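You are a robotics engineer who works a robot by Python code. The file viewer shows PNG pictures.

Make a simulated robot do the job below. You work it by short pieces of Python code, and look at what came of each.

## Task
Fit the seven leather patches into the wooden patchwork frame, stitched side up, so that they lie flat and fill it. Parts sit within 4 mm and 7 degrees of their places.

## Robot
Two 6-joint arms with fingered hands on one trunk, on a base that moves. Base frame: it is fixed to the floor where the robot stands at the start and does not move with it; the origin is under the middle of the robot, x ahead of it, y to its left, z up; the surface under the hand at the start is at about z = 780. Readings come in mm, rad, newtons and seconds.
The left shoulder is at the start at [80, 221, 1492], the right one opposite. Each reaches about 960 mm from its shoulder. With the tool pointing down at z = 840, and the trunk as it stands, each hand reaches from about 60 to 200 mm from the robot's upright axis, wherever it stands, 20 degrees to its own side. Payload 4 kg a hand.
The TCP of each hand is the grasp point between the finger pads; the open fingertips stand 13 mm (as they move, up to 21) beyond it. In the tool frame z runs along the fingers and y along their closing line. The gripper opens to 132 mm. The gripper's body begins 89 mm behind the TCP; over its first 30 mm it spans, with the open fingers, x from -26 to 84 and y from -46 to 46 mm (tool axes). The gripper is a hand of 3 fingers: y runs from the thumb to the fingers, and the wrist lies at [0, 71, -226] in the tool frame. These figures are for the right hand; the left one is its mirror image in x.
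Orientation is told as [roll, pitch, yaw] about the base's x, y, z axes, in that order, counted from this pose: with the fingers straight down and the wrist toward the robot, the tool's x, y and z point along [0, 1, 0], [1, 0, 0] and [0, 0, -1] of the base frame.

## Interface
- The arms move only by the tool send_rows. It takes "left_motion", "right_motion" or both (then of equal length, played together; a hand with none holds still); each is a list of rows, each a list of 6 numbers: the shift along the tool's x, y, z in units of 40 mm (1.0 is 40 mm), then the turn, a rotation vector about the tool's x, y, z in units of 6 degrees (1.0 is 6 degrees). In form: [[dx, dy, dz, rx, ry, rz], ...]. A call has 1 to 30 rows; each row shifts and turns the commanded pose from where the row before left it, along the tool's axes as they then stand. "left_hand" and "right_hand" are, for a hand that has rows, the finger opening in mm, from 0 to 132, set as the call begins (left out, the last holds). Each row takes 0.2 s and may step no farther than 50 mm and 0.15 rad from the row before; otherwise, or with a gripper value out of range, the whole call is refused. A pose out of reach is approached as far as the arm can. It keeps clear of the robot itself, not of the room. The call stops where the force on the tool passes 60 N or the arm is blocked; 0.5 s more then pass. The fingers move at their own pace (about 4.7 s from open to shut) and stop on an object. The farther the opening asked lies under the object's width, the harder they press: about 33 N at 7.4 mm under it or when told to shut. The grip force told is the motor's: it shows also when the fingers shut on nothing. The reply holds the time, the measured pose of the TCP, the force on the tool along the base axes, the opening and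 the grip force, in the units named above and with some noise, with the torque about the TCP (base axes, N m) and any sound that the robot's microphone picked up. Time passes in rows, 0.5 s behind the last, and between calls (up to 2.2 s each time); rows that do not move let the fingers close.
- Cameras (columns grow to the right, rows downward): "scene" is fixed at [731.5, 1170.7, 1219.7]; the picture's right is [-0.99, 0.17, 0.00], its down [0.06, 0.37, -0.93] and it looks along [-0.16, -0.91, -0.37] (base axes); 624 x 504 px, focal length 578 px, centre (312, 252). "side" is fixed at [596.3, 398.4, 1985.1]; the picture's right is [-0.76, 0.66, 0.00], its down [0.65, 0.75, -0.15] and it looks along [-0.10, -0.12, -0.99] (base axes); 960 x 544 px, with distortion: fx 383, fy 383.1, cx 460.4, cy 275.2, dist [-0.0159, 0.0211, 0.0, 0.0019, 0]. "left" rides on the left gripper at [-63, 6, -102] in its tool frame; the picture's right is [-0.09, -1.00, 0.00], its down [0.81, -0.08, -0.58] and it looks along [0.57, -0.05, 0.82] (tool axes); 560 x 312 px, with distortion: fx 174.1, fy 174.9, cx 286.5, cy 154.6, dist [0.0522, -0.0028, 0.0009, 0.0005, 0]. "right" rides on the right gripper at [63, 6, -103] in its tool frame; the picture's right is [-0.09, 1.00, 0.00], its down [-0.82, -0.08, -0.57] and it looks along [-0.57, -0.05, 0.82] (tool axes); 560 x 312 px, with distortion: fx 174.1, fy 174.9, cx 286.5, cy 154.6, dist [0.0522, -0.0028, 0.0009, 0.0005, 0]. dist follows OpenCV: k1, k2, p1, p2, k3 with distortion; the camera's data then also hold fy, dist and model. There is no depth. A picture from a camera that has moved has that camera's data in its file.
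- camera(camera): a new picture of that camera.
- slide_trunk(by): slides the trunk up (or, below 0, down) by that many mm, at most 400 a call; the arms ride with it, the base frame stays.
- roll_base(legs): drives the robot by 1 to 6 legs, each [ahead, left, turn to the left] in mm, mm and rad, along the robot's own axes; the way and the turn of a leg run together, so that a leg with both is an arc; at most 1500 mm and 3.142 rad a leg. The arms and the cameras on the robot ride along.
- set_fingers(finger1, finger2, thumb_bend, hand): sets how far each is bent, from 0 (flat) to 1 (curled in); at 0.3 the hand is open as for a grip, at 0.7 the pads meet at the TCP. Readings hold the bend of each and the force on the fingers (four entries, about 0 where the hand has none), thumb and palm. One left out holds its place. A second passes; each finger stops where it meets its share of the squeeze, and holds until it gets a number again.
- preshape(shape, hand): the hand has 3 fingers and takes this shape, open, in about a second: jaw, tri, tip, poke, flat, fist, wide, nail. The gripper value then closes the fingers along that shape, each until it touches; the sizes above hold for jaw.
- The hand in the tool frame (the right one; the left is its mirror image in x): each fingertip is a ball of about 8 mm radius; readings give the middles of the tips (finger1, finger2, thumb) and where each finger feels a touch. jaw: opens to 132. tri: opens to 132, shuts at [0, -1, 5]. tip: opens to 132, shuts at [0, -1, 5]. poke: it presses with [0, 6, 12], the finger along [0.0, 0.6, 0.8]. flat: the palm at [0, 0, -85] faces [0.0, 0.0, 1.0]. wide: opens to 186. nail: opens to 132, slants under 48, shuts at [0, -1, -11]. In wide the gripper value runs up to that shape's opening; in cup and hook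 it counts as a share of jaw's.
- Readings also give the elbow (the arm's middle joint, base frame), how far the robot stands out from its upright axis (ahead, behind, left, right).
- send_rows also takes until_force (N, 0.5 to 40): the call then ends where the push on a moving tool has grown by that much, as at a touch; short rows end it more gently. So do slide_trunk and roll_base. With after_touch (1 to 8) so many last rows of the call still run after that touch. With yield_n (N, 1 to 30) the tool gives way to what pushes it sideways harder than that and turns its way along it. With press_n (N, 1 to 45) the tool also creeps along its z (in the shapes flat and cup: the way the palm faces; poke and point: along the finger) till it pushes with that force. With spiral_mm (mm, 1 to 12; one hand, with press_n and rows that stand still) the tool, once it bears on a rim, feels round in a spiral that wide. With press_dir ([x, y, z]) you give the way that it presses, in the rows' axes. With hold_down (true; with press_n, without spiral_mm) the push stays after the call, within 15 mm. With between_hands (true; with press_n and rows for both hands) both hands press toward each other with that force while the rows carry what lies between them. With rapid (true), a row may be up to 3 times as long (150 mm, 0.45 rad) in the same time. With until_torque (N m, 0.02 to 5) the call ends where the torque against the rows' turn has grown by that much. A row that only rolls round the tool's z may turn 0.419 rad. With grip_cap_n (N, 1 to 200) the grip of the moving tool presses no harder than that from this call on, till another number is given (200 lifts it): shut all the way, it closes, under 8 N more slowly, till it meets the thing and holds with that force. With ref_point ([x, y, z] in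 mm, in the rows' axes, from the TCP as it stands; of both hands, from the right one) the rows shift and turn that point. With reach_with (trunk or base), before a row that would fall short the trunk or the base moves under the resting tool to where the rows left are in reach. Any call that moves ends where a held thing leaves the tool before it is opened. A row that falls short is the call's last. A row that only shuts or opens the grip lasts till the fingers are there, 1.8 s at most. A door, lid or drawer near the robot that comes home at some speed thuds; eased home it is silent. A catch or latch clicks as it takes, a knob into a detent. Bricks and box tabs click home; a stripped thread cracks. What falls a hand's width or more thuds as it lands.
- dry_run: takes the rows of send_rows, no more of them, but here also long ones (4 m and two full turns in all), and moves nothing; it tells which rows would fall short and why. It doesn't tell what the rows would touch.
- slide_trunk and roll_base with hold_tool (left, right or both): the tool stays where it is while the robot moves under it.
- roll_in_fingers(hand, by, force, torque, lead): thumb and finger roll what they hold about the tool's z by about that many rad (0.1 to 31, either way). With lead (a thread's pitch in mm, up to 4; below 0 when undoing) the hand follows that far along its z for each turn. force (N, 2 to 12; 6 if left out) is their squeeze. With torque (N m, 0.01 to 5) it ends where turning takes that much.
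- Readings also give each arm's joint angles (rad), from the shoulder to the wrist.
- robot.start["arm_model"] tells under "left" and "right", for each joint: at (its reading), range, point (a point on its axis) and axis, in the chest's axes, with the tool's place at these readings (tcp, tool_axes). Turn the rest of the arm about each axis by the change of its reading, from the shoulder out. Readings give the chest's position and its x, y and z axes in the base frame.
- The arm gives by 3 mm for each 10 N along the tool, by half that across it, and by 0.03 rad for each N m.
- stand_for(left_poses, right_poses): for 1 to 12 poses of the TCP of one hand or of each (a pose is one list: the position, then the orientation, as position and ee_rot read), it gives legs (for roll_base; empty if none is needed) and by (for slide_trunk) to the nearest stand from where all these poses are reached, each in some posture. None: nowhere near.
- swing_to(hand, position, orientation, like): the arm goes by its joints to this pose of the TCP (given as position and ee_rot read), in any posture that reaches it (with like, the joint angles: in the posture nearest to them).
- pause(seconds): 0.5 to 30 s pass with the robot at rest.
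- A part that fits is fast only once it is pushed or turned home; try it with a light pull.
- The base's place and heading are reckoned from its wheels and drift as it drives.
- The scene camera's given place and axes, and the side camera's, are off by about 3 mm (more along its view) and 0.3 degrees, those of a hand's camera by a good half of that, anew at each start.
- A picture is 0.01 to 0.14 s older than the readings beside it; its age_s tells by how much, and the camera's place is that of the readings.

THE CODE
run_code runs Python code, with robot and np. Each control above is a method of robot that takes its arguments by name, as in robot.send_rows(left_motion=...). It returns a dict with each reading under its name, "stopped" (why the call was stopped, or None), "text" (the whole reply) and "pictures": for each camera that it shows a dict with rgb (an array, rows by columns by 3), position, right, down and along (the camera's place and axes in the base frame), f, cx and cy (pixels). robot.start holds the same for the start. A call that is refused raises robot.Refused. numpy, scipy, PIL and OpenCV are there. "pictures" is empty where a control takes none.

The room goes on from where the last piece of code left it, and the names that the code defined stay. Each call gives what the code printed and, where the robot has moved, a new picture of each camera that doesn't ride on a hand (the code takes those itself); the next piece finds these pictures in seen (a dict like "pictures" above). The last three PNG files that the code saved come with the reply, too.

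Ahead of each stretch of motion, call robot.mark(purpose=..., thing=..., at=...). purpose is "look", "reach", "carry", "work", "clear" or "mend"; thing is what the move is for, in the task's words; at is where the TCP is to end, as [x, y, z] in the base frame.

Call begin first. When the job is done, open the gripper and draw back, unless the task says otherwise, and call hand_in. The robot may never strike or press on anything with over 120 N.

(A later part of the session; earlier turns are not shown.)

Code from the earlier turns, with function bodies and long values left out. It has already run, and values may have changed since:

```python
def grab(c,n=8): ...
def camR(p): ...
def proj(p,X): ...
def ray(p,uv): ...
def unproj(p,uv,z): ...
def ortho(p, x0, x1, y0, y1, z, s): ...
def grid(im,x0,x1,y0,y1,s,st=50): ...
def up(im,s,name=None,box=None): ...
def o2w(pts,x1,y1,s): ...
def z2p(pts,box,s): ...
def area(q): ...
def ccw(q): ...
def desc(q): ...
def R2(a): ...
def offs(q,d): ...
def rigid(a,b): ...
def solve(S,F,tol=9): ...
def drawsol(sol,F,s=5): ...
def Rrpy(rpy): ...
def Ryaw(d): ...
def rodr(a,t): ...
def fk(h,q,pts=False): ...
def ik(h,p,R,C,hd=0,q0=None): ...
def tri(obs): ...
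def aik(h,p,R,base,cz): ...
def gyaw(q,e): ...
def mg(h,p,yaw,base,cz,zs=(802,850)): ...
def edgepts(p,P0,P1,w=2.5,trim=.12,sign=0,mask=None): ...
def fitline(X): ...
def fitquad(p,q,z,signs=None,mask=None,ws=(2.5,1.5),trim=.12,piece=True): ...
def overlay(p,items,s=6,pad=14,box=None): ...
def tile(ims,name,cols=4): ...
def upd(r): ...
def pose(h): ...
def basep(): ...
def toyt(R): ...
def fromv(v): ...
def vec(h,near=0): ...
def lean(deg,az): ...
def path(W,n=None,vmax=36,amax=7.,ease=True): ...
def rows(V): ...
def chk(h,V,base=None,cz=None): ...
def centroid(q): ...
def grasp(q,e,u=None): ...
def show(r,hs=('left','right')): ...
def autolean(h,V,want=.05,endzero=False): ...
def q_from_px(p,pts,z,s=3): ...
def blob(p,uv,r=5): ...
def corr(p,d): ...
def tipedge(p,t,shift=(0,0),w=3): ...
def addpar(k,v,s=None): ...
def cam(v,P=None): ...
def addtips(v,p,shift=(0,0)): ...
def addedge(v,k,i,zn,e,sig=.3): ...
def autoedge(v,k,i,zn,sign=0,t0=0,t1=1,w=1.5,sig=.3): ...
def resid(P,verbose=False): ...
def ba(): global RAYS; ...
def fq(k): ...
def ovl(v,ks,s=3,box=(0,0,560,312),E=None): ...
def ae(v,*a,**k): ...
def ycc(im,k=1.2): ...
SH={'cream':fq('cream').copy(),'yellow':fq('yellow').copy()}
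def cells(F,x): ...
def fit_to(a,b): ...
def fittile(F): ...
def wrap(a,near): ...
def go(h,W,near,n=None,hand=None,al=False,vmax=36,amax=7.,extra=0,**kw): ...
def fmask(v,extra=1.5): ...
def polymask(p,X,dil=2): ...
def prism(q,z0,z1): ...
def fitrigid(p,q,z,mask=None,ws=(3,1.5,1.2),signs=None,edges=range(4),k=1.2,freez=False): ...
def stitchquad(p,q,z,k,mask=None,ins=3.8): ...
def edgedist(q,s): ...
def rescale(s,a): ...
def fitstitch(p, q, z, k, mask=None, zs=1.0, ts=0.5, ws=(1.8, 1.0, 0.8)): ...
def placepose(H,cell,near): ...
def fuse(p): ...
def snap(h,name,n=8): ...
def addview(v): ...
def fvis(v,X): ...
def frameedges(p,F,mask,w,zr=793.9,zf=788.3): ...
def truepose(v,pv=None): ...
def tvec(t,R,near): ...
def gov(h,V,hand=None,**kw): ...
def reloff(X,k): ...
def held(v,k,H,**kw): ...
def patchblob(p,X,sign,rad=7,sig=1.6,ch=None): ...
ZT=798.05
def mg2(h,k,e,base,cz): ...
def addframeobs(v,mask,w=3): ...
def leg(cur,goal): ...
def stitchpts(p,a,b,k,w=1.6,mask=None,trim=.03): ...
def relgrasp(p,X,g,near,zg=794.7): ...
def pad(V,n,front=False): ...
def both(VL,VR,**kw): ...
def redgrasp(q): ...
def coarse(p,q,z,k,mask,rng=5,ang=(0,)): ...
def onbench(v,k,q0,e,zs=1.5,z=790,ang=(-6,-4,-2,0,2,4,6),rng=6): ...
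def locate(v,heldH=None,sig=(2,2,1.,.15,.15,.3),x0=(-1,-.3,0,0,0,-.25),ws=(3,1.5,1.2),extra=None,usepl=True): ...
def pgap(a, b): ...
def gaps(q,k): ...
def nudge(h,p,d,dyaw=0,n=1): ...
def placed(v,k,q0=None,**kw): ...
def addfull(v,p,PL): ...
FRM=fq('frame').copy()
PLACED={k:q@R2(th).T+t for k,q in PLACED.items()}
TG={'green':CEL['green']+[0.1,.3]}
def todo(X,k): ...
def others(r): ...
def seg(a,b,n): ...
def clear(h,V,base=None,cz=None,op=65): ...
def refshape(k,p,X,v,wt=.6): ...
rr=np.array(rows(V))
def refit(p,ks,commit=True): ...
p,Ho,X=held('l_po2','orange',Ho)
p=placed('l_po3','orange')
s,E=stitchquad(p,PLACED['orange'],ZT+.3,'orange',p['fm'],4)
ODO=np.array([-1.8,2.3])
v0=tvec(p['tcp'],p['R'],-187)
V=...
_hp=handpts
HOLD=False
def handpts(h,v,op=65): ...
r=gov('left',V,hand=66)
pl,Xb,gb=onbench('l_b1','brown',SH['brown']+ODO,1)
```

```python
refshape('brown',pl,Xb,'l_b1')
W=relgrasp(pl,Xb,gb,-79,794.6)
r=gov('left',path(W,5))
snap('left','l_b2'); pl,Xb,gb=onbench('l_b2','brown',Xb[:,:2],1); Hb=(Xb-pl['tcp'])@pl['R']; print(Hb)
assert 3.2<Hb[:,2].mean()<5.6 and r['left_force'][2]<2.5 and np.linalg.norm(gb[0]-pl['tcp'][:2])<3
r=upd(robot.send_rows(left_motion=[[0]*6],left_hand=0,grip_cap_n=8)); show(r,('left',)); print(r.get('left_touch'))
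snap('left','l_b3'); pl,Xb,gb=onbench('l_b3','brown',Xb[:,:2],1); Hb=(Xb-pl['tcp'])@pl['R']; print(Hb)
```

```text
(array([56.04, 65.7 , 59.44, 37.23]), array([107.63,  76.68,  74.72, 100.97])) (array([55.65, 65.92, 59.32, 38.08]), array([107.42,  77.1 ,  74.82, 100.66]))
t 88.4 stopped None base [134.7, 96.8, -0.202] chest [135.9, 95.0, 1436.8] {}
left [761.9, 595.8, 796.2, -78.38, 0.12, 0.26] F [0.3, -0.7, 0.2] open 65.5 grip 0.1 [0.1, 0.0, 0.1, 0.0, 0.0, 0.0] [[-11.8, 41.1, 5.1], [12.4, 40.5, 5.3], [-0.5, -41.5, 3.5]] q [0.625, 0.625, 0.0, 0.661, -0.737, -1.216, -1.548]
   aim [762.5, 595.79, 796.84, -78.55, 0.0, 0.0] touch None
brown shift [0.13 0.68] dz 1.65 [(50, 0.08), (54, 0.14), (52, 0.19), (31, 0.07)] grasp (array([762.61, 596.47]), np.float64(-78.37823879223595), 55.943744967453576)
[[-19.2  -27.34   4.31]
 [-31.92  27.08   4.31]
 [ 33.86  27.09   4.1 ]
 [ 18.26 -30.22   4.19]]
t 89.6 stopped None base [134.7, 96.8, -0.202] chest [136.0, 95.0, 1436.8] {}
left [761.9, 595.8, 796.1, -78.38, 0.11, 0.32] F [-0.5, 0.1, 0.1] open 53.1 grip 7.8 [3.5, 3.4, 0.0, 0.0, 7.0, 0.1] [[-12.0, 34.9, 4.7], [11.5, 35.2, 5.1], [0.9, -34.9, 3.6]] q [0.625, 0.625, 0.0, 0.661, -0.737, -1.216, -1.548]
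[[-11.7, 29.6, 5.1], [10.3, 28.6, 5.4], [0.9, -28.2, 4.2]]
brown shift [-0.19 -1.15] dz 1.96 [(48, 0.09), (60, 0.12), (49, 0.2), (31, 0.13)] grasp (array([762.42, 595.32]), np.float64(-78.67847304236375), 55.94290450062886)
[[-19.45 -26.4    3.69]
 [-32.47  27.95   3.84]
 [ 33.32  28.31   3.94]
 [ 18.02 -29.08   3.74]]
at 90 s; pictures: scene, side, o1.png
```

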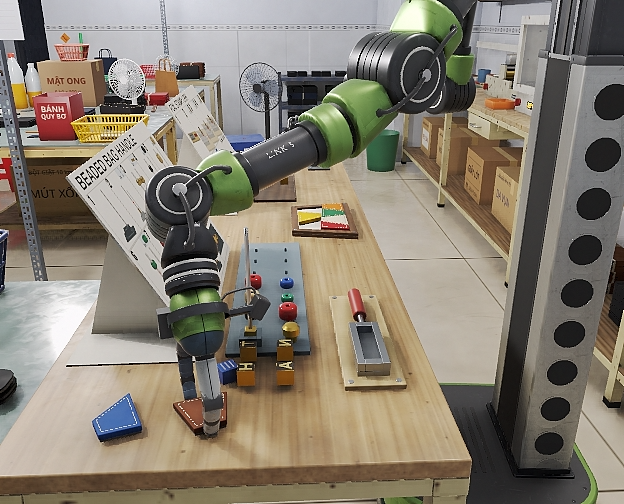

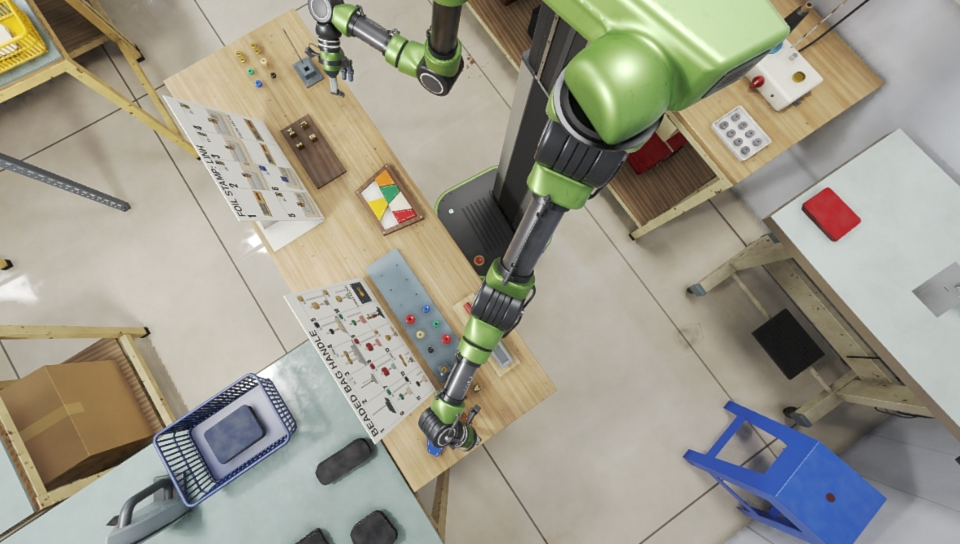

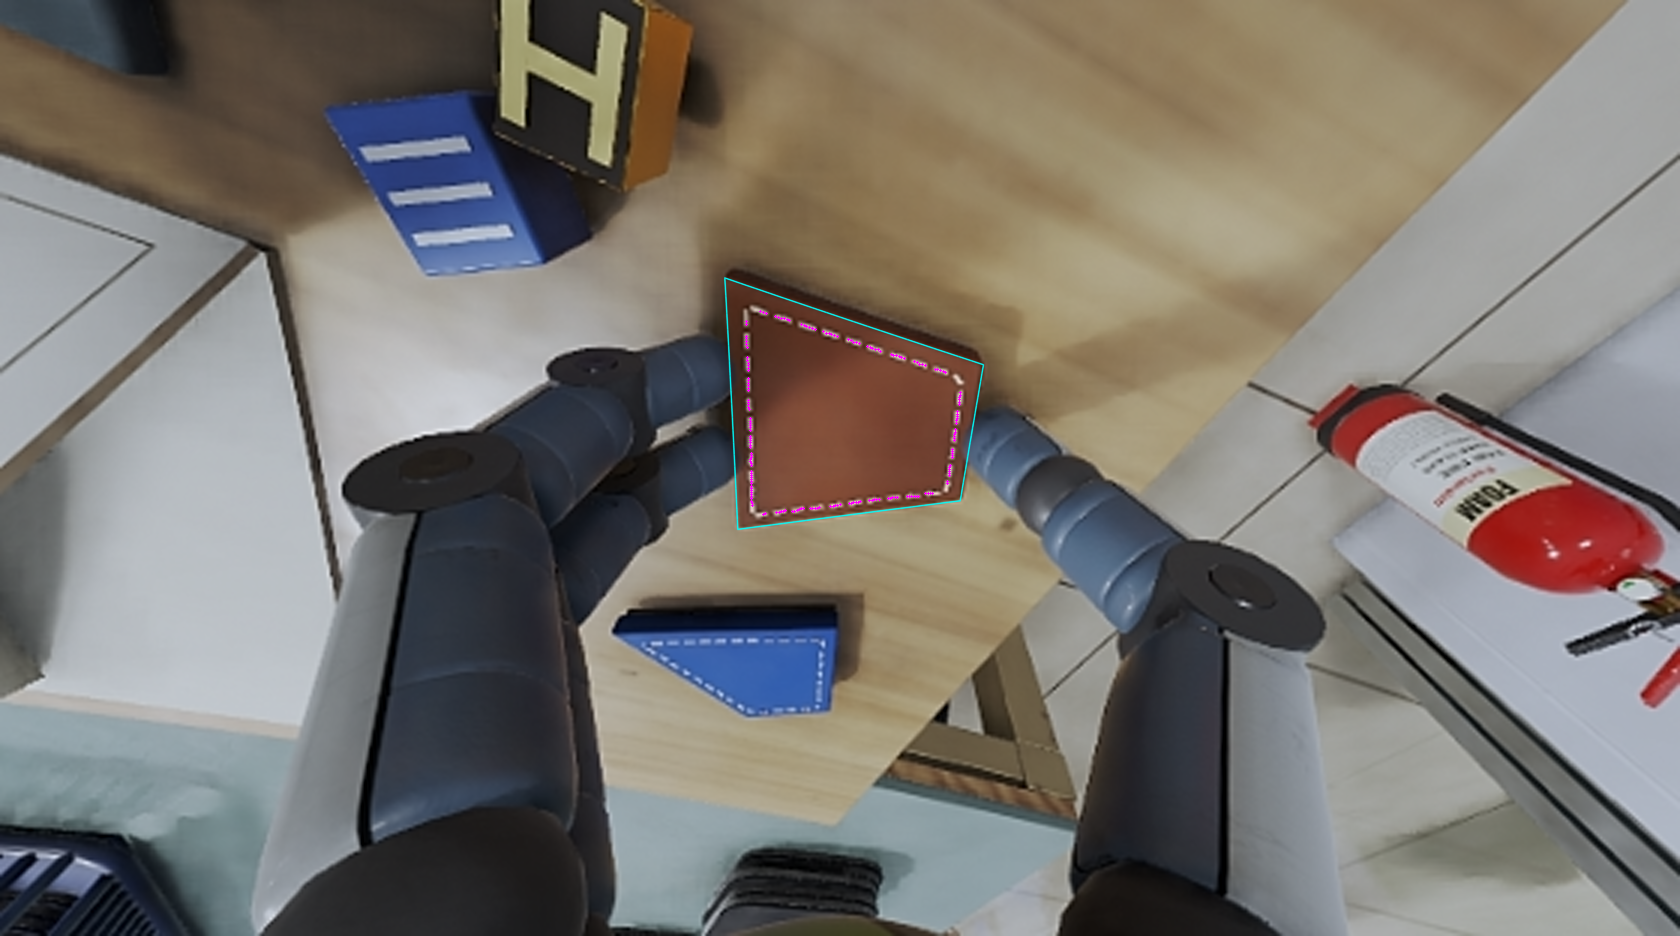

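```python
from scipy.optimize import minimize
refshape('brown',pl,Xb,'l_b3',.6); SH['brown']=offs(rescale(offs(SH['brown'],-4),area(offs(SH['brown'],-4))*1.005**2),4)
pl,Xb,gb=onbench('l_b3','brown',Xb[:,:2],1); Hb=(Xb-pl['tcp'])@pl['R']
XT,CEL=fittile(FRM); print(np.sqrt(area(CEL['brown'])),np.sqrt(area(SH['brown'])))
def bestpose(k):
    q0=fit_to(SH[k],CEL[k]); c=q0.mean(0); mk=lambda x:(q0-c)@R2(x[2]/30).T+c+x[:2]
    def allg(q): return np.r_[[pgap(q,b) for j,b in PLACED.items() if j!=k],np.array([edgedist(FRM,np.tile(c_,(4,1))) for c_ in q]).ravel()]
    x=minimize(lambda x:np.log(np.exp(-4*allg(mk(x))).sum()),np.zeros(3),method='Powell').x; print(k,'best',x,gaps(mk(x),k)); return mk(x)
TG['brown']=bestpose('brown')
tp,yw=placepose(Hb,TG['brown'],-190); tp=tp+[1,-.5]; print(tp,yw)
v0=tvec(pl['tcp'],pl['R'],-79)
V=path([v0,[v0[0],v0[1]+3,828,v0[3]],[705,615,862,-85],[608,548,868,-103],[560,280,858,-140],[tp[0]+2,tp[1]+25,846,yw+3],[*tp,832,yw],[*tp,818,yw]],30,vmax=42); chk('left',V); HOLD=True; assert clear('left',V,op=55)>10
rr=np.array(rows(V)); print(np.linalg.norm(rr[:,:3],axis=1).max()*40,np.radians(np.linalg.norm(rr[:,3:],axis=1).max()*6))
robot.mark(purpose='carry',thing='brown leather patch',at=[float(tp[0]),float(tp[1]),814.])
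r=gov('left',V)
snap('left','l_pb1'); p,Hb,X=held('l_pb1','brown',Hb); print(tvec(p['tcp'],p['R'],-187),gaps(X[:,:2],'brown'),todo(X,'brown'))
```

```text
(array([56.02, 65.28, 59.28, 37.56]), array([108.26,  76.34,  75.73,  99.66])) (array([55.89, 65.78, 59.39, 37.57]), array([107.55,  76.85,  74.76, 100.84]))
brown shift [0.27 0.1 ] dz 1.41 [(49, 0.07), (59, 0.12), (48, 0.18), (30, 0.09)] grasp (array([762.68, 595.41]), np.float64(-78.52953087382002), 56.2188928070132)
gaps [-0.07, 0.98] {'blue': 0.8, 'yellow': 0.1, 'brown': 0.2, 'red': 0.2, 'cream': 0.2, 'green': 0.2, 'orange': 0.2}
54.10536516920959 53.88366893943961
brown best [-0.36  1.08 -0.06] {'green': 1.35, 'yellow': 2.58, 'orange': 1.96, 'wallR': 2.07, 'wallFar': 1.47}
[ 518.88 -138.12] -190.98056060460488
left 30 margin 0.36 0.42 0.53 0.62 0.62 0.63 0.64 0.66 0.68 0.66 0.61 0.57 0.53 0.51 0.49 0.49 0.49 0.50 0.51 0.53 0.57 0.58 0.58 0.58 0.59 0.61 0.64 0.68 0.73 0.77 0.79
clear {'rod': 44, 'sign1': 50, 'sign2': 123, 'letters': 7, 'cube': 16, 'holder': 32, 'beads': 36}
Traceback (most recent call last):
  File "code64", line 13, in <module>
    V=path([v0,[v0[0],v0[1]+3,828,v0[3]],[705,615,862,-85],[608,548,868,-103],[560,280,858,-140],[tp[0]+2,tp[1]+25,846,yw+3],[*tp,832,yw],[*tp,818,yw]],30,vmax=42); chk('left',V); HOLD=True; assert clear('left',V,op=55)>10
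                                                                                                                                                                                                      ^^^^^^^^^^^^^^^^^^^^^^^^
AssertionError
at 90 s; pictures: o1.png
```

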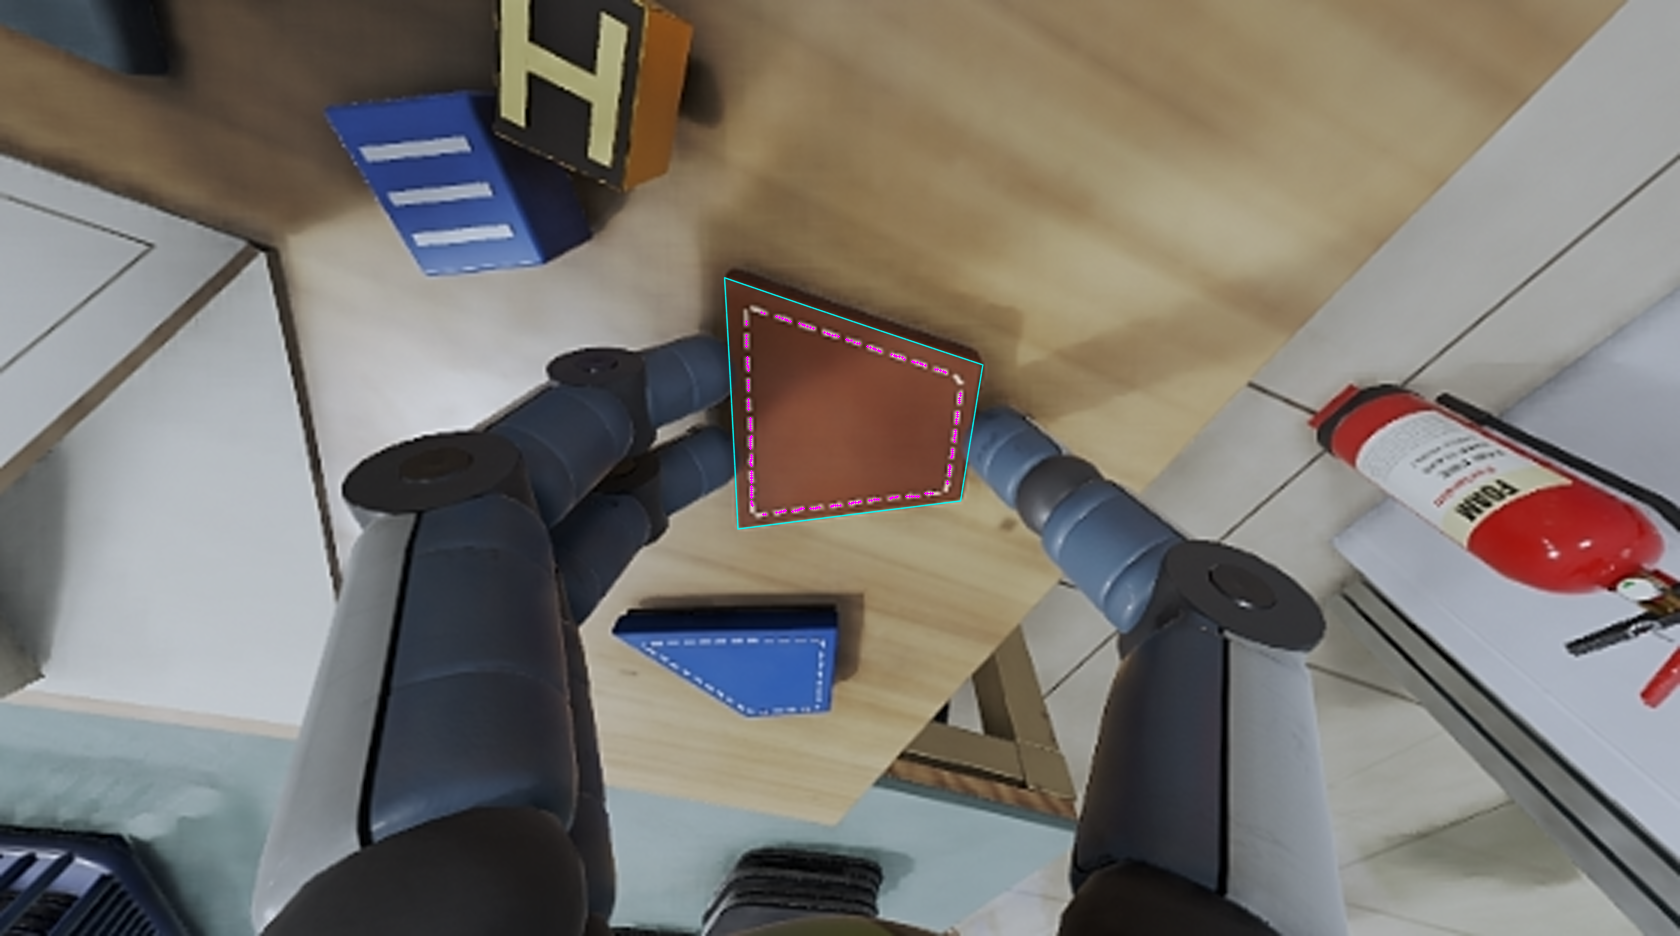

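```python
V=path([v0,[v0[0]+1,v0[1]+6,832,v0[3]],[705,618,864,-85],[608,548,868,-103],[560,280,858,-140],[tp[0]+2,tp[1]+25,846,yw+3],[*tp,832,yw],[*tp,818,yw]],30,vmax=42); assert clear('left',V[2:],op=55)>10
rr=np.array(rows(V)); print(np.linalg.norm(rr[:,:3],axis=1).max()*40,np.radians(np.linalg.norm(rr[:,3:],axis=1).max()*6))
robot.mark(purpose='carry',thing='brown leather patch',at=[float(tp[0]),float(tp[1]),814.])
r=gov('left',V)
snap('left','l_pb1'); p,Hb,X=held('l_pb1','brown',Hb); print(tvec(p['tcp'],p['R'],-187),gaps(X[:,:2],'brown'),todo(X,'brown'))
```

```text
clear {'rod': 63, 'sign1': 64, 'sign2': 123, 'letters': 11, 'cube': 31, 'holder': 32, 'beads': 36}
34.56947148243219 0.09943328429764182
t 96.8 stopped None base [134.7, 96.8, -0.202] chest [135.5, 91.9, 1438.3] {}
left [521.3, -137.1, 820.4, 169.37, -0.24, -0.01] F [0.1, -0.6, 0.9] open 53.1 grip 8.2 [3.7, 3.8, 0.0, 0.0, 7.5, 0.0] [[-12.0, 34.9, 4.7], [11.5, 35.2, 5.1], [0.9, -34.9, 3.6]] q [-0.935, 0.211, 0.0, 1.375, -0.597, -1.197, -2.077]
   aim [518.88, -138.12, 818.0, -190.98, 0.0, 0.0] touch [[-12.1, 29.2, 5.1], [11.4, 29.4, 4.8], [1.1, -28.0, 3.4]]
locate [-1.18  0.22 -0.43  0.02  0.01 -0.24] sd [0.12 0.08 0.22 0.08 0.13 0.07] pts 5 c2:0.1 c3:-1.0 g0:-0.1 g1:-0.0 g2:0.3 g3:0.0 y0:0.2 y1:-0.1 y2:0.0 y3:0.2 cost 10.4
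brown in-hand change [ 0.28 -0.07 -0.08 -0.34 -0.35  0.16] [(48, 0.05), (57, 0.14), (44, 0.19), (31, 0.16)] 
  OFFSET [0.6  1.45 0.12] z [815.51 815.06 815.36 815.71] wall gaps [0.7, 54.26, 2.34, 0.48]
[ 518.57 -137.17  819.83 -190.91   -0.2    -0.02] {'green': 2.24, 'yellow': 1.76, 'orange': 2.86, 'wallR': 2.34, 'wallFar': 0.48} (array([-0.96, -0.37]), np.float64(-0.23496338506083383))
at 97 s; pictures: scene, side, o1.png
```

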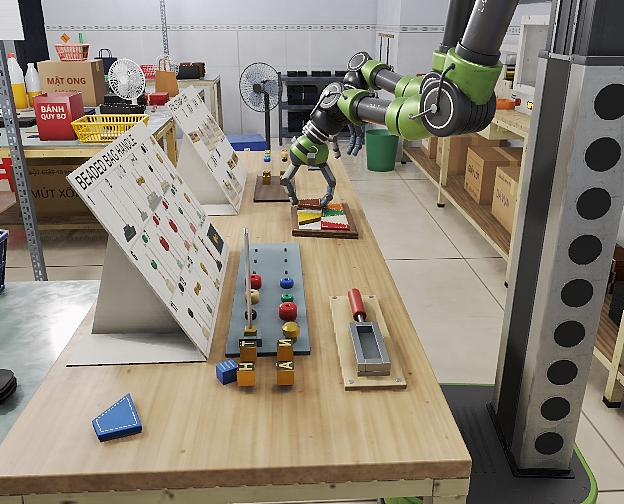

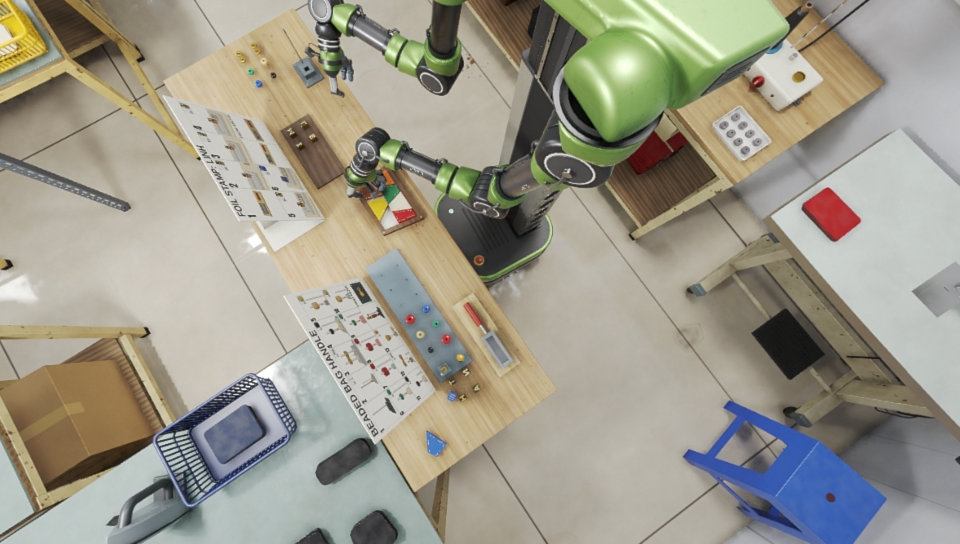

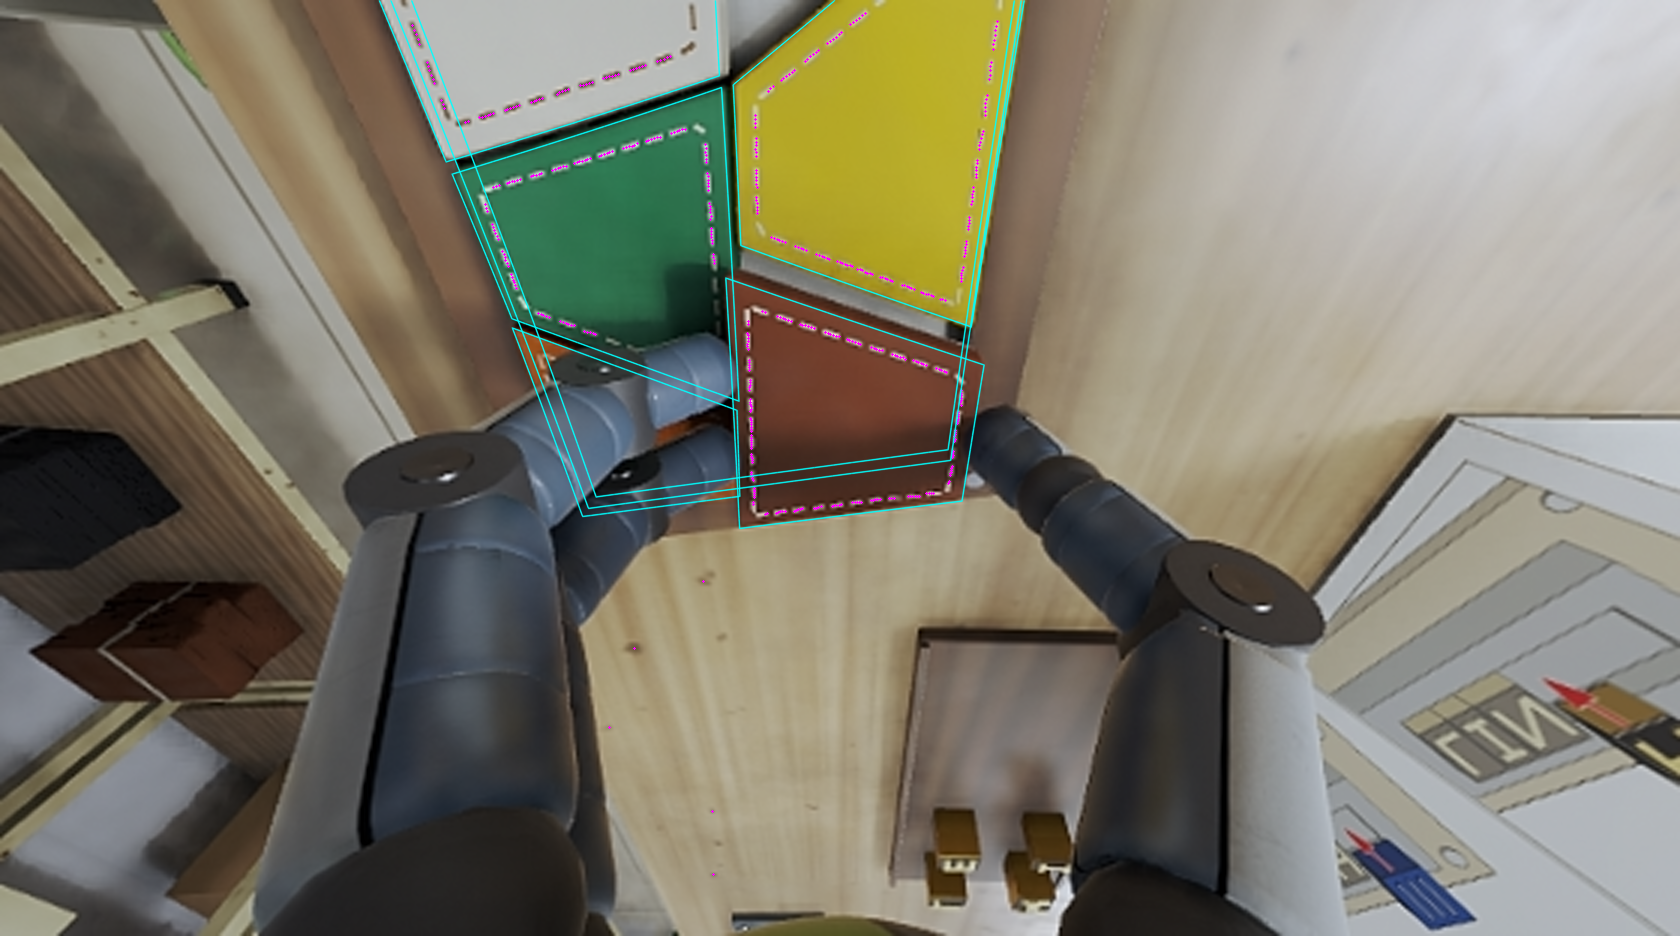

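```python
d,dy=todo(X,'brown'); d=d*.85+[0,.1]; v=tvec(p['tcp'],p['R'],-190)
r=gov('left',np.array([v,v+[*d*.6,-1.5,0,0,0],v+[*d,-4.2,0,0,0],v+[*d,814.0-v[2],0,0,0]]))
snap('left','l_pb2'); p,Hb,X=held('l_pb2','brown',Hb); print(tvec(p['tcp'],p['R'],-187),gaps(X[:,:2],'brown'),todo(X,'brown'))
```

```text
t 97.7 stopped None base [134.7, 96.8, -0.202] chest [135.5, 91.8, 1438.3] {}
left [520.3, -137.1, 813.2, 169.37, -0.24, -0.01] F [-0.2, 0.6, -0.3] open 53.1 grip 7.7 [3.9, 3.8, 0.0, 0.0, 7.5, 0.0] [[-12.0, 34.9, 4.7], [11.5, 35.2, 5.1], [0.9, -34.9, 3.6]] q [-0.937, 0.213, 0.0, 1.356, -0.602, -1.183, -2.065]
   aim [517.75, -137.38, 814.0, -190.91, -0.2, -0.02] touch [[-11.9, 28.7, 4.8], [10.5, 29.5, 4.9], [1.1, -27.8, 3.8]]
locate [-0.62  0.08  0.57  0.03  0.02 -0.21] sd [0.12 0.08 0.22 0.1  0.13 0.08] pts 3 c2:-0.0 c3:-0.9 g0:-0.1 g2:0.3 g3:0.0 y0:0.2 y1:-0.2 y2:-0.0 y3:0.2 cost 10.2
brown in-hand change [-0.    0.   -0.01 -0.37 -0.37  0.01] [(48, 0.04), (56, 0.15), (47, 0.18), (32, 0.17)] 
  OFFSET [0.54 1.04 0.17] z [810.22 809.73 810.07 810.43] wall gaps [0.73, 54.31, 1.9, 0.48]
[ 518.51 -137.58  814.53 -190.87   -0.23   -0.  ] {'green': 2.24, 'yellow': 2.15, 'orange': 2.88, 'wallR': 1.9, 'wallFar': 0.48} (array([-0.9 ,  0.04]), np.float64(-0.2825885843218051))
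at 98 s; pictures: scene, side, o1.png
```

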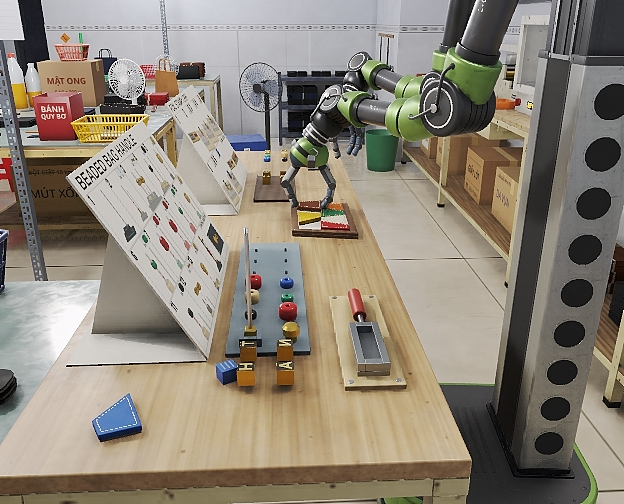

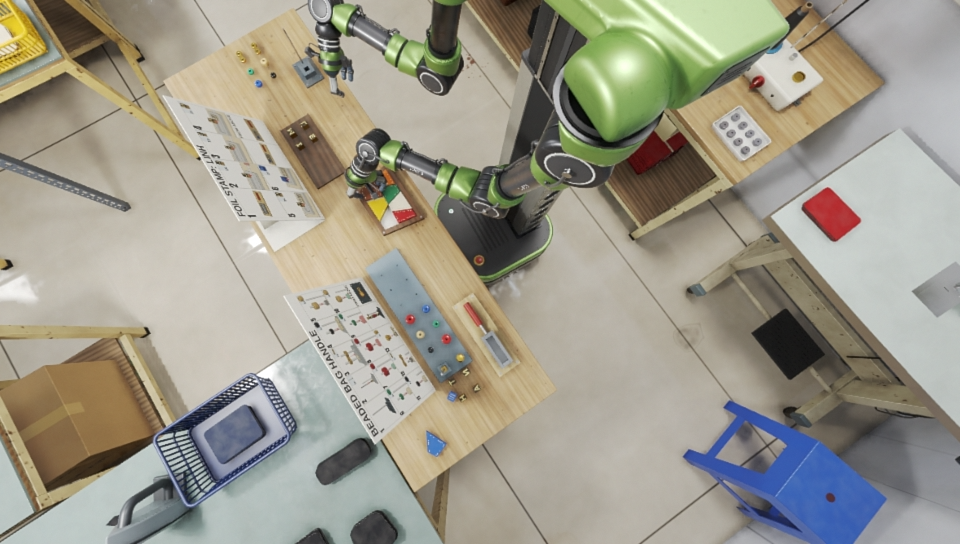

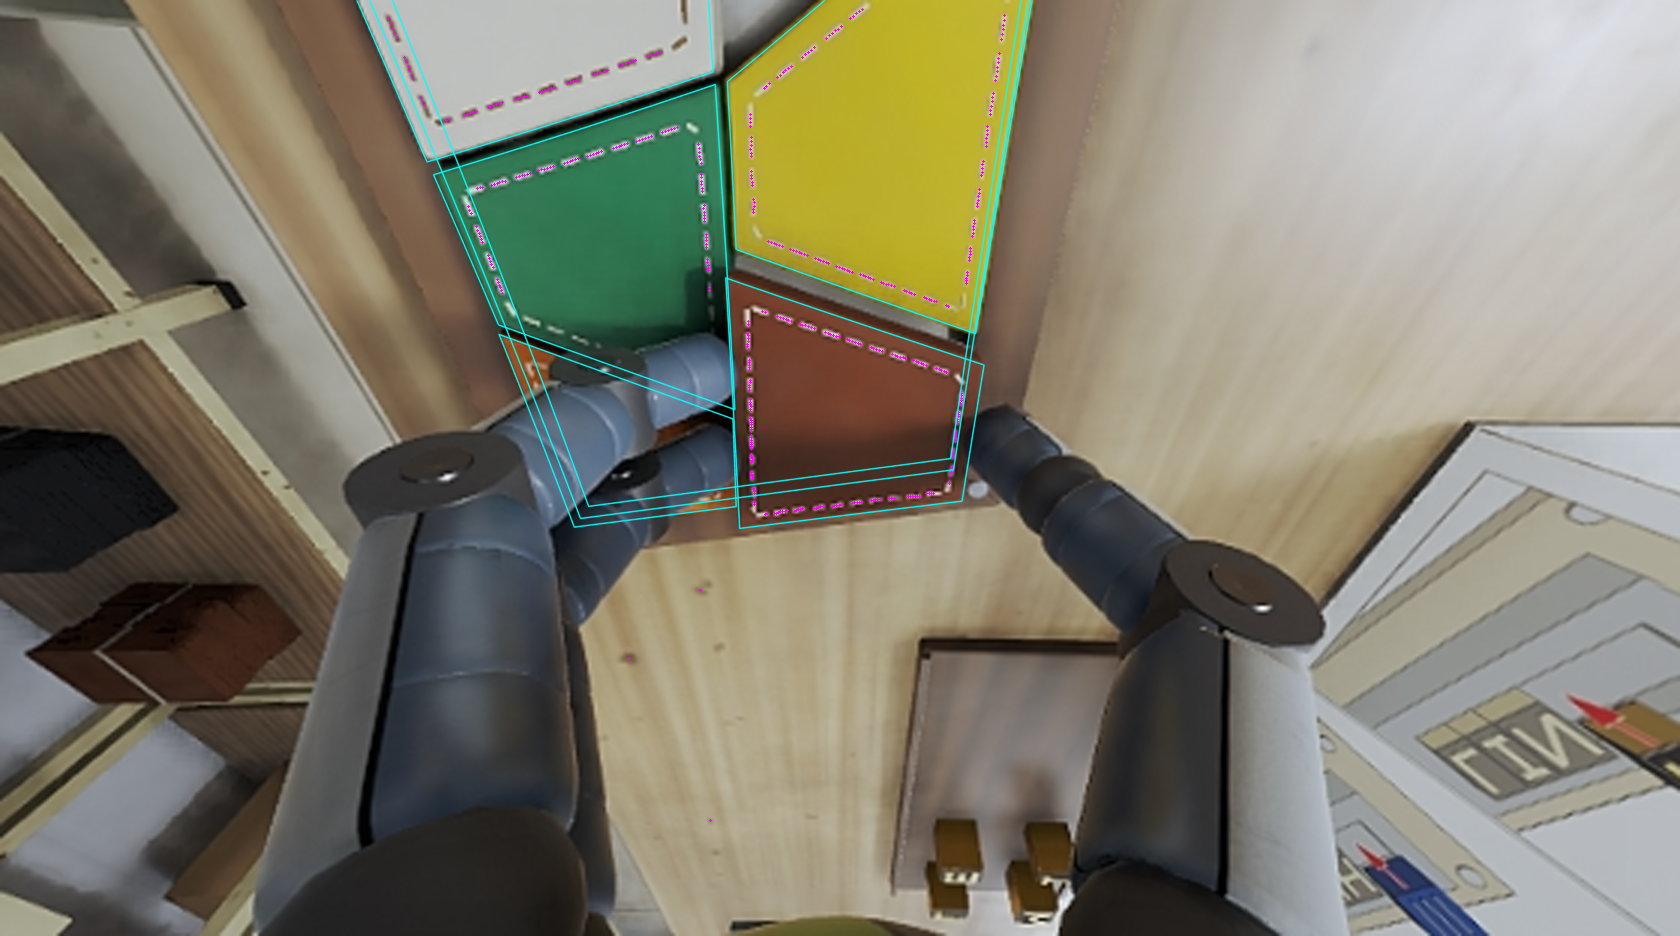

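```python
r=nudge('left',p,[-.9,0,-.9])
snap('left','l_pb3'); p,Hb,X=held('l_pb3','brown',Hb); g=gaps(X[:,:2],'brown'); print(tvec(p['tcp'],p['R'],-187),g)
assert min(g.values())>.6
robot.mark(purpose='clear',thing='brown leather patch',at=[float(a) for a in p['tcp']])
r=upd(robot.send_rows(left_motion=[[0]*6],left_hand=63)); show(r,('left',)); print(others(r))
snap('left','l_pb4'); p=placed('l_pb4','brown')
```

```text
t 98.3 stopped None base [134.7, 96.8, -0.202] chest [135.4, 91.9, 1438.3] {}
left [518.6, -137.6, 814.3, 169.37, -0.24, -0.01] F [0.2, -0.1, 2.4] open 53.2 grip 7.7 [6.0, 3.7, 0.0, 0.0, 7.7, 0.1] [[-12.0, 34.9, 4.7], [11.5, 35.2, 5.1], [0.9, -34.9, 3.6]] q [-0.937, 0.213, 0.0, 1.356, -0.602, -1.183, -2.063]
   aim [517.61, -137.58, 813.63, 169.13, -0.23, -0.0] touch [[-12.2, 30.4, 9.1], [11.6, 29.0, 5.3], [1.6, -27.6, 4.2]]
locate [-0.86  0.43 -0.72  0.01 -0.   -0.19] sd [0.11 0.08 0.21 0.08 0.13 0.08] pts 4 c2:0.0 c3:-0.9 g0:0.0 g2:0.3 g3:0.0 y0:0.1 y1:-0.1 y2:-0.0 y3:-0.0 cost 9.8
brown in-hand change [ 0.03 -0.02 -0.04 -0.28 -0.56  0.04] [(49, 0.08), (53, 0.12), (46, 0.18), (29, 0.13)] 
  OFFSET [-0.43  1.61  0.23] z [809.5  808.89 809.09 809.64] wall gaps [1.78, 55.37, 2.49, 1.49]
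[ 517.5  -137.    813.71 -190.86   -0.19   -0.02] {'green': 1.15, 'yellow': 2.01, 'orange': 1.83, 'wallR': 2.49, 'wallFar': 1.49}
t 99.4 stopped None base [134.7, 96.8, -0.202] chest [135.4, 91.9, 1438.3] {}
left [518.8, -137.6, 814.1, 169.37, -0.23, 0.04] F [0.7, 0.1, 0.9] open 62.2 grip 0.1 [0.7, 0.6, 0.0, 0.1, 0.0, 0.0] [[-11.7, 40.6, 5.2], [12.0, 39.3, 5.2], [0.1, -40.3, 4.5]] q [-0.937, 0.213, 0.0, 1.356, -0.6, -1.183, -2.063]
[]
locate [-0.96  0.47 -0.86  0.01  0.01 -0.23] sd [0.1  0.08 0.17 0.08 0.11 0.07] pts 6 c2:0.0 c3:-1.0 g0:0.0 g2:0.1 g3:0.0 y0:0.3 y1:-0.1 y2:-0.2 y3:0.2 cost 11.1
brown free fit: z [798.79 798.9  799.05 798.86] off [ 0.04  1.59 -1.68] [(50, 0.07), (50, 0.09), (49, 0.2), (31, 0.08)]
brown flat fit: OFFSET [-0.01  1.24 -1.55] [(50, 0.13), (52, 0.22), (43, 0.32), (32, 0.24)] {'green': 1.54, 'yellow': 1.44, 'orange': 1.73, 'wallR': 1.61, 'wallFar': 0.79}
at 99 s; pictures: scene, side, o1.png
```

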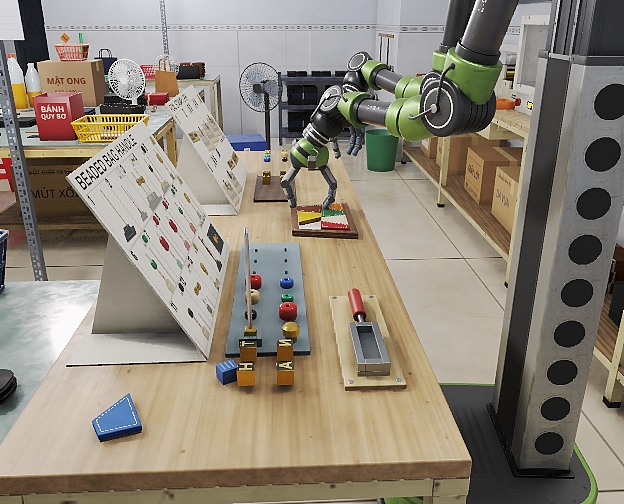

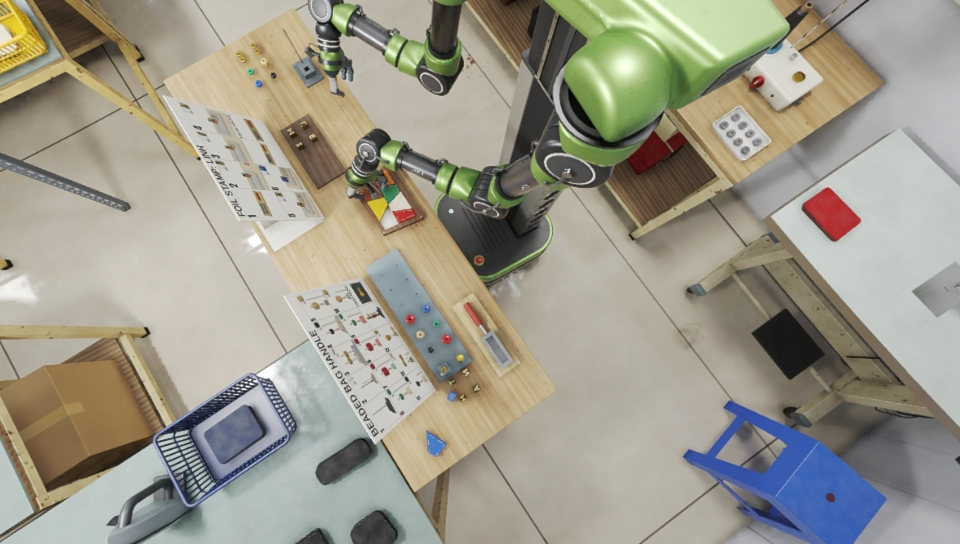

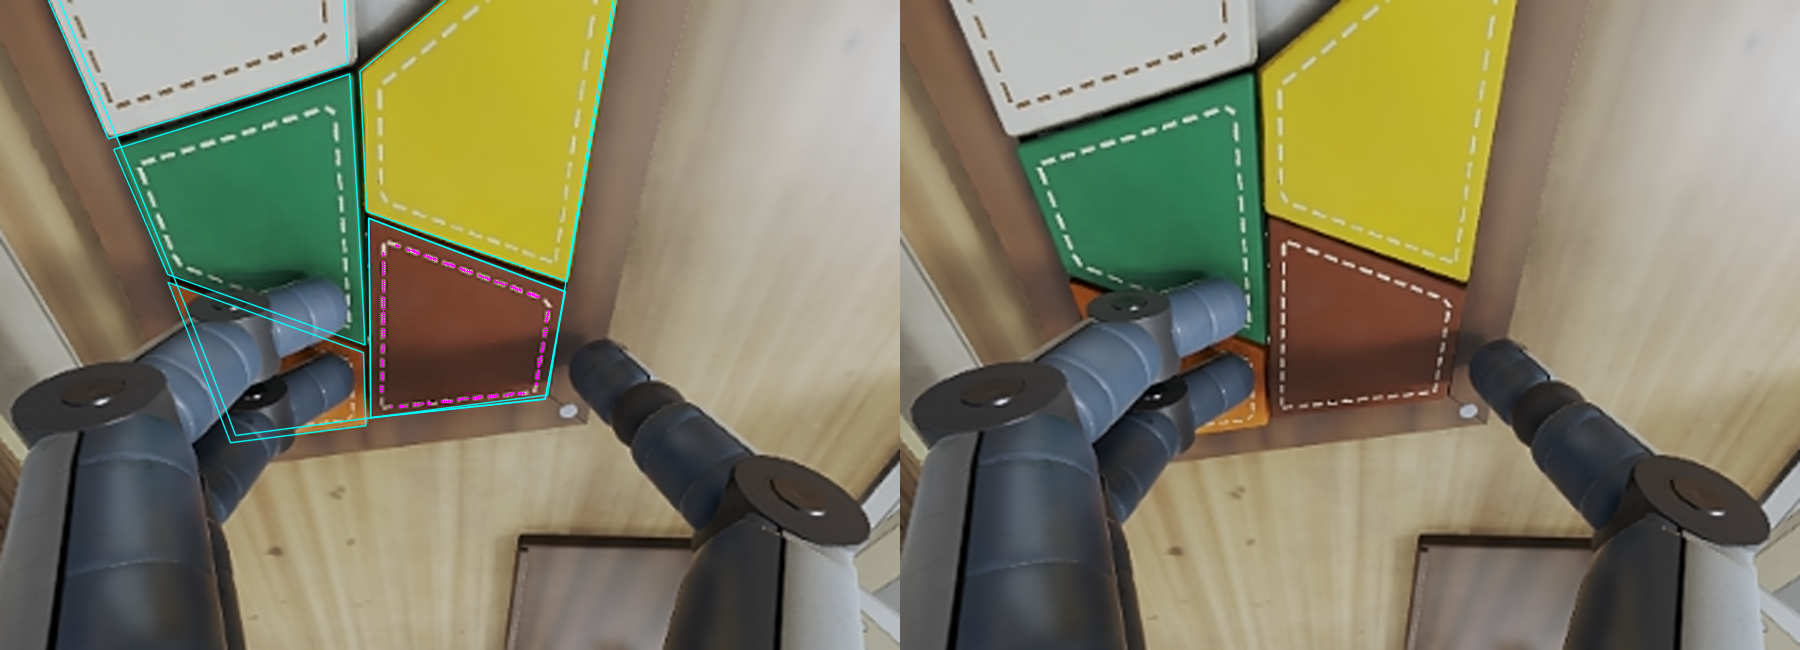

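```python
s,E=stitchquad(p,PLACED['brown'],ZT+.3,'brown',p['fm'],4); PLACED['brown']=offs(s,4); SH['brown']=PLACED['brown'].copy()
XT,CEL=fittile(FRM)
for by in (270,285,300,315,330): print(by,mg2('left','blue',0,(125+.118*by,by,-.204),1438))
BC=(125+.118*305,305.,-.204); dB=np.array(BC[:2])-[136,95]
gl=grasp(SH['blue']+ODO,0); print(gl)
v0=tvec(p['tcp'],p['R'],-190); HOLD=False
V1=path([v0,[v0[0],v0[1]+6,840,v0[3]],[535,120,862,-168],[550,385,866,-140]],17,vmax=42); chk('left',V1); clear('left',V1)
clear('left',np.array([V1[-1]+np.r_[dB*t,0,0,0,0] for t in np.linspace(0,1,8)]))
V2=path([V1[-1]+np.r_[dB,0,0,0,0],[760,603,866,-155],[gl[0][0]-5,gl[0][1],845,gl[1]],[*gl[0],824,gl[1]],[*gl[0],795,gl[1]]],vmax=40); chk('left',V2,BC); clear('left',V2,BC)
```

```text
gaps [-0.13, 0.97] {'blue': 0.7, 'yellow': 0.2, 'brown': 0.1, 'red': 0.2, 'cream': 0.1, 'green': 0.1, 'orange': 0.2}
270 (np.float64(0.03887056668991207), np.float64(0.7237781647722382))
285 (np.float64(0.07498249455886707), np.float64(0.6509098209198013))
300 (np.float64(0.11117420510751597), np.float64(0.5698283431186776))
315 (np.float64(0.14743308164693936), np.float64(0.4774456329711819))
330 (np.float64(0.18373565823245563), np.float64(0.3678480425070759))
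(array([865.23, 592.42]), np.float64(-161.87766109616118), 49.03716235569275, array([26.3 , 28.62,  5.54, 34.3 , 69.81]))
left 17 margin 0.81 0.78 0.73 0.69 0.66 0.64 0.63 0.62 0.57 0.52 0.48 0.45 0.43 0.42 0.42 0.43 0.44 0.43
clear {'rod': 90, 'sign1': 152, 'sign2': 118, 'letters': 98, 'cube': 170, 'holder': 40, 'beads': 45}
clear {'rod': 87, 'sign1': 182, 'sign2': 538, 'letters': 64, 'cube': 129, 'holder': 40, 'beads': 55}
left 12 margin 0.42 0.40 0.36 0.31 0.26 0.21 0.17 0.14 0.11 0.09 0.11 0.12 0.13
clear {'rod': 86, 'sign1': 67, 'sign2': 684, 'letters': 42, 'cube': 64, 'holder': 44, 'beads': 121}
at 99 s; pictures: none, as the robot has not moved
```

```python
BC=(125+.118*310,310.,-.204)
gl=grasp(SH['blue']+ODO,0,28.2)
robot.mark(purpose='reach',thing='blue leather patch',at=[float(gl[0][0]),float(gl[0][1]),795.])
r=gov('left',V1,hand=59)
r=upd(robot.roll_base(legs=[leg((136,95,-.204),BC)])); show(r); print(others(r))
assert r['stopped'] is None
V2=path([vec('left',-140),[760,603,866,-155],[gl[0][0]-5,gl[0][1],845,gl[1]],[*gl[0],822,gl[1]]],12,vmax=40); chk('left',V2); assert clear('left',V2)>15
r=gov('left',V2)
snap('left','l_bl1'); pl,Xl,_=onbench('l_bl1','blue',SH['blue']+ODO,0,rng=9); print(tvec(pl['tcp'],pl['R'],-160))
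```

```text
t 103.8 stopped None base [134.7, 96.8, -0.202] chest [135.6, 93.8, 1436.8] {}
left [551.8, 384.7, 866.9, -140.32, -0.16, 0.02] F [0.5, -0.1, 0.0] open 58.9 grip 0.0 [0.0, 0.0, 0.0, 0.0, 0.0, 0.0] [[-12.3, 37.4, 5.0], [11.3, 36.4, 5.2], [0.1, -38.7, 3.8]] q [0.396, -0.372, 0.0, 2.11, -0.347, -1.127, -2.588]
   aim [550.0, 385.0, 866.0, -140.0, 0.0, 0.0] touch None
t 106.4 stopped None base [166.3, 314.1, -0.2] chest [163.9, 313.3, 1436.2] {}
left [578.4, 604.1, 866.4, -139.69, 0.04, -0.49] F [0.9, 0.7, -0.2] open 58.9 grip 0.0 [0.0, 0.1, 0.0, 0.1, 0.0, 0.0] [[-12.3, 37.4, 5.0], [11.3, 36.4, 5.2], [0.1, -38.7, 3.8]] q [0.391, -0.379, 0.0, 2.112, -0.356, -1.121, -2.569]
right [394.8, -229.0, 863.7, -144.39, 0.25, -0.25] F [-1.4, -0.3, -0.6] open 43.4 grip 0.1 [0.0, 0.1, 0.1, 0.0, 0.1, 0.1] [[12.2, 30.1, 4.7], [-12.3, 30.4, 5.1], [0.2, -31.6, 4.2]] q [0.995, -0.007, 0.0, 1.77, 0.717, -1.878, 1.51]
[]
left 12 margin 0.43 0.41 0.38 0.33 0.29 0.25 0.21 0.17 0.14 0.12 0.12 0.13 0.13
clear {'rod': 96, 'sign1': 75, 'sign2': 684, 'letters': 43, 'cube': 64, 'holder': 45, 'beads': 124}
t 109.3 stopped None base [166.3, 314.1, -0.2] chest [165.9, 313.1, 1436.6] {}
left [866.2, 591.2, 822.3, -161.8, -0.07, 0.04] F [-0.2, 0.2, 0.3] open 58.9 grip 0.0 [0.1, 0.0, 0.0, 0.0, 0.1, 0.0] [[-12.3, 37.4, 5.0], [11.3, 36.4, 5.2], [0.1, -38.7, 3.8]] q [0.309, 0.379, 0.0, 1.145, -0.178, -0.843, -2.857]
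   aim [865.87, 590.63, 822.0, -161.88, 0.0, 0.0] touch None
blue shift [1.73 0.69] dz -1.83 [(57, 0.13), (52, 0.35), (22, 0.48), (38, 0.17)] grasp (array([866.96, 593.09]), np.float64(-161.5631926264529), 49.0245773861189)
[ 865.62  590.86  822.57 -161.78   -0.06    0.04]
at 109 s; pictures: scene, side, o1.png
```

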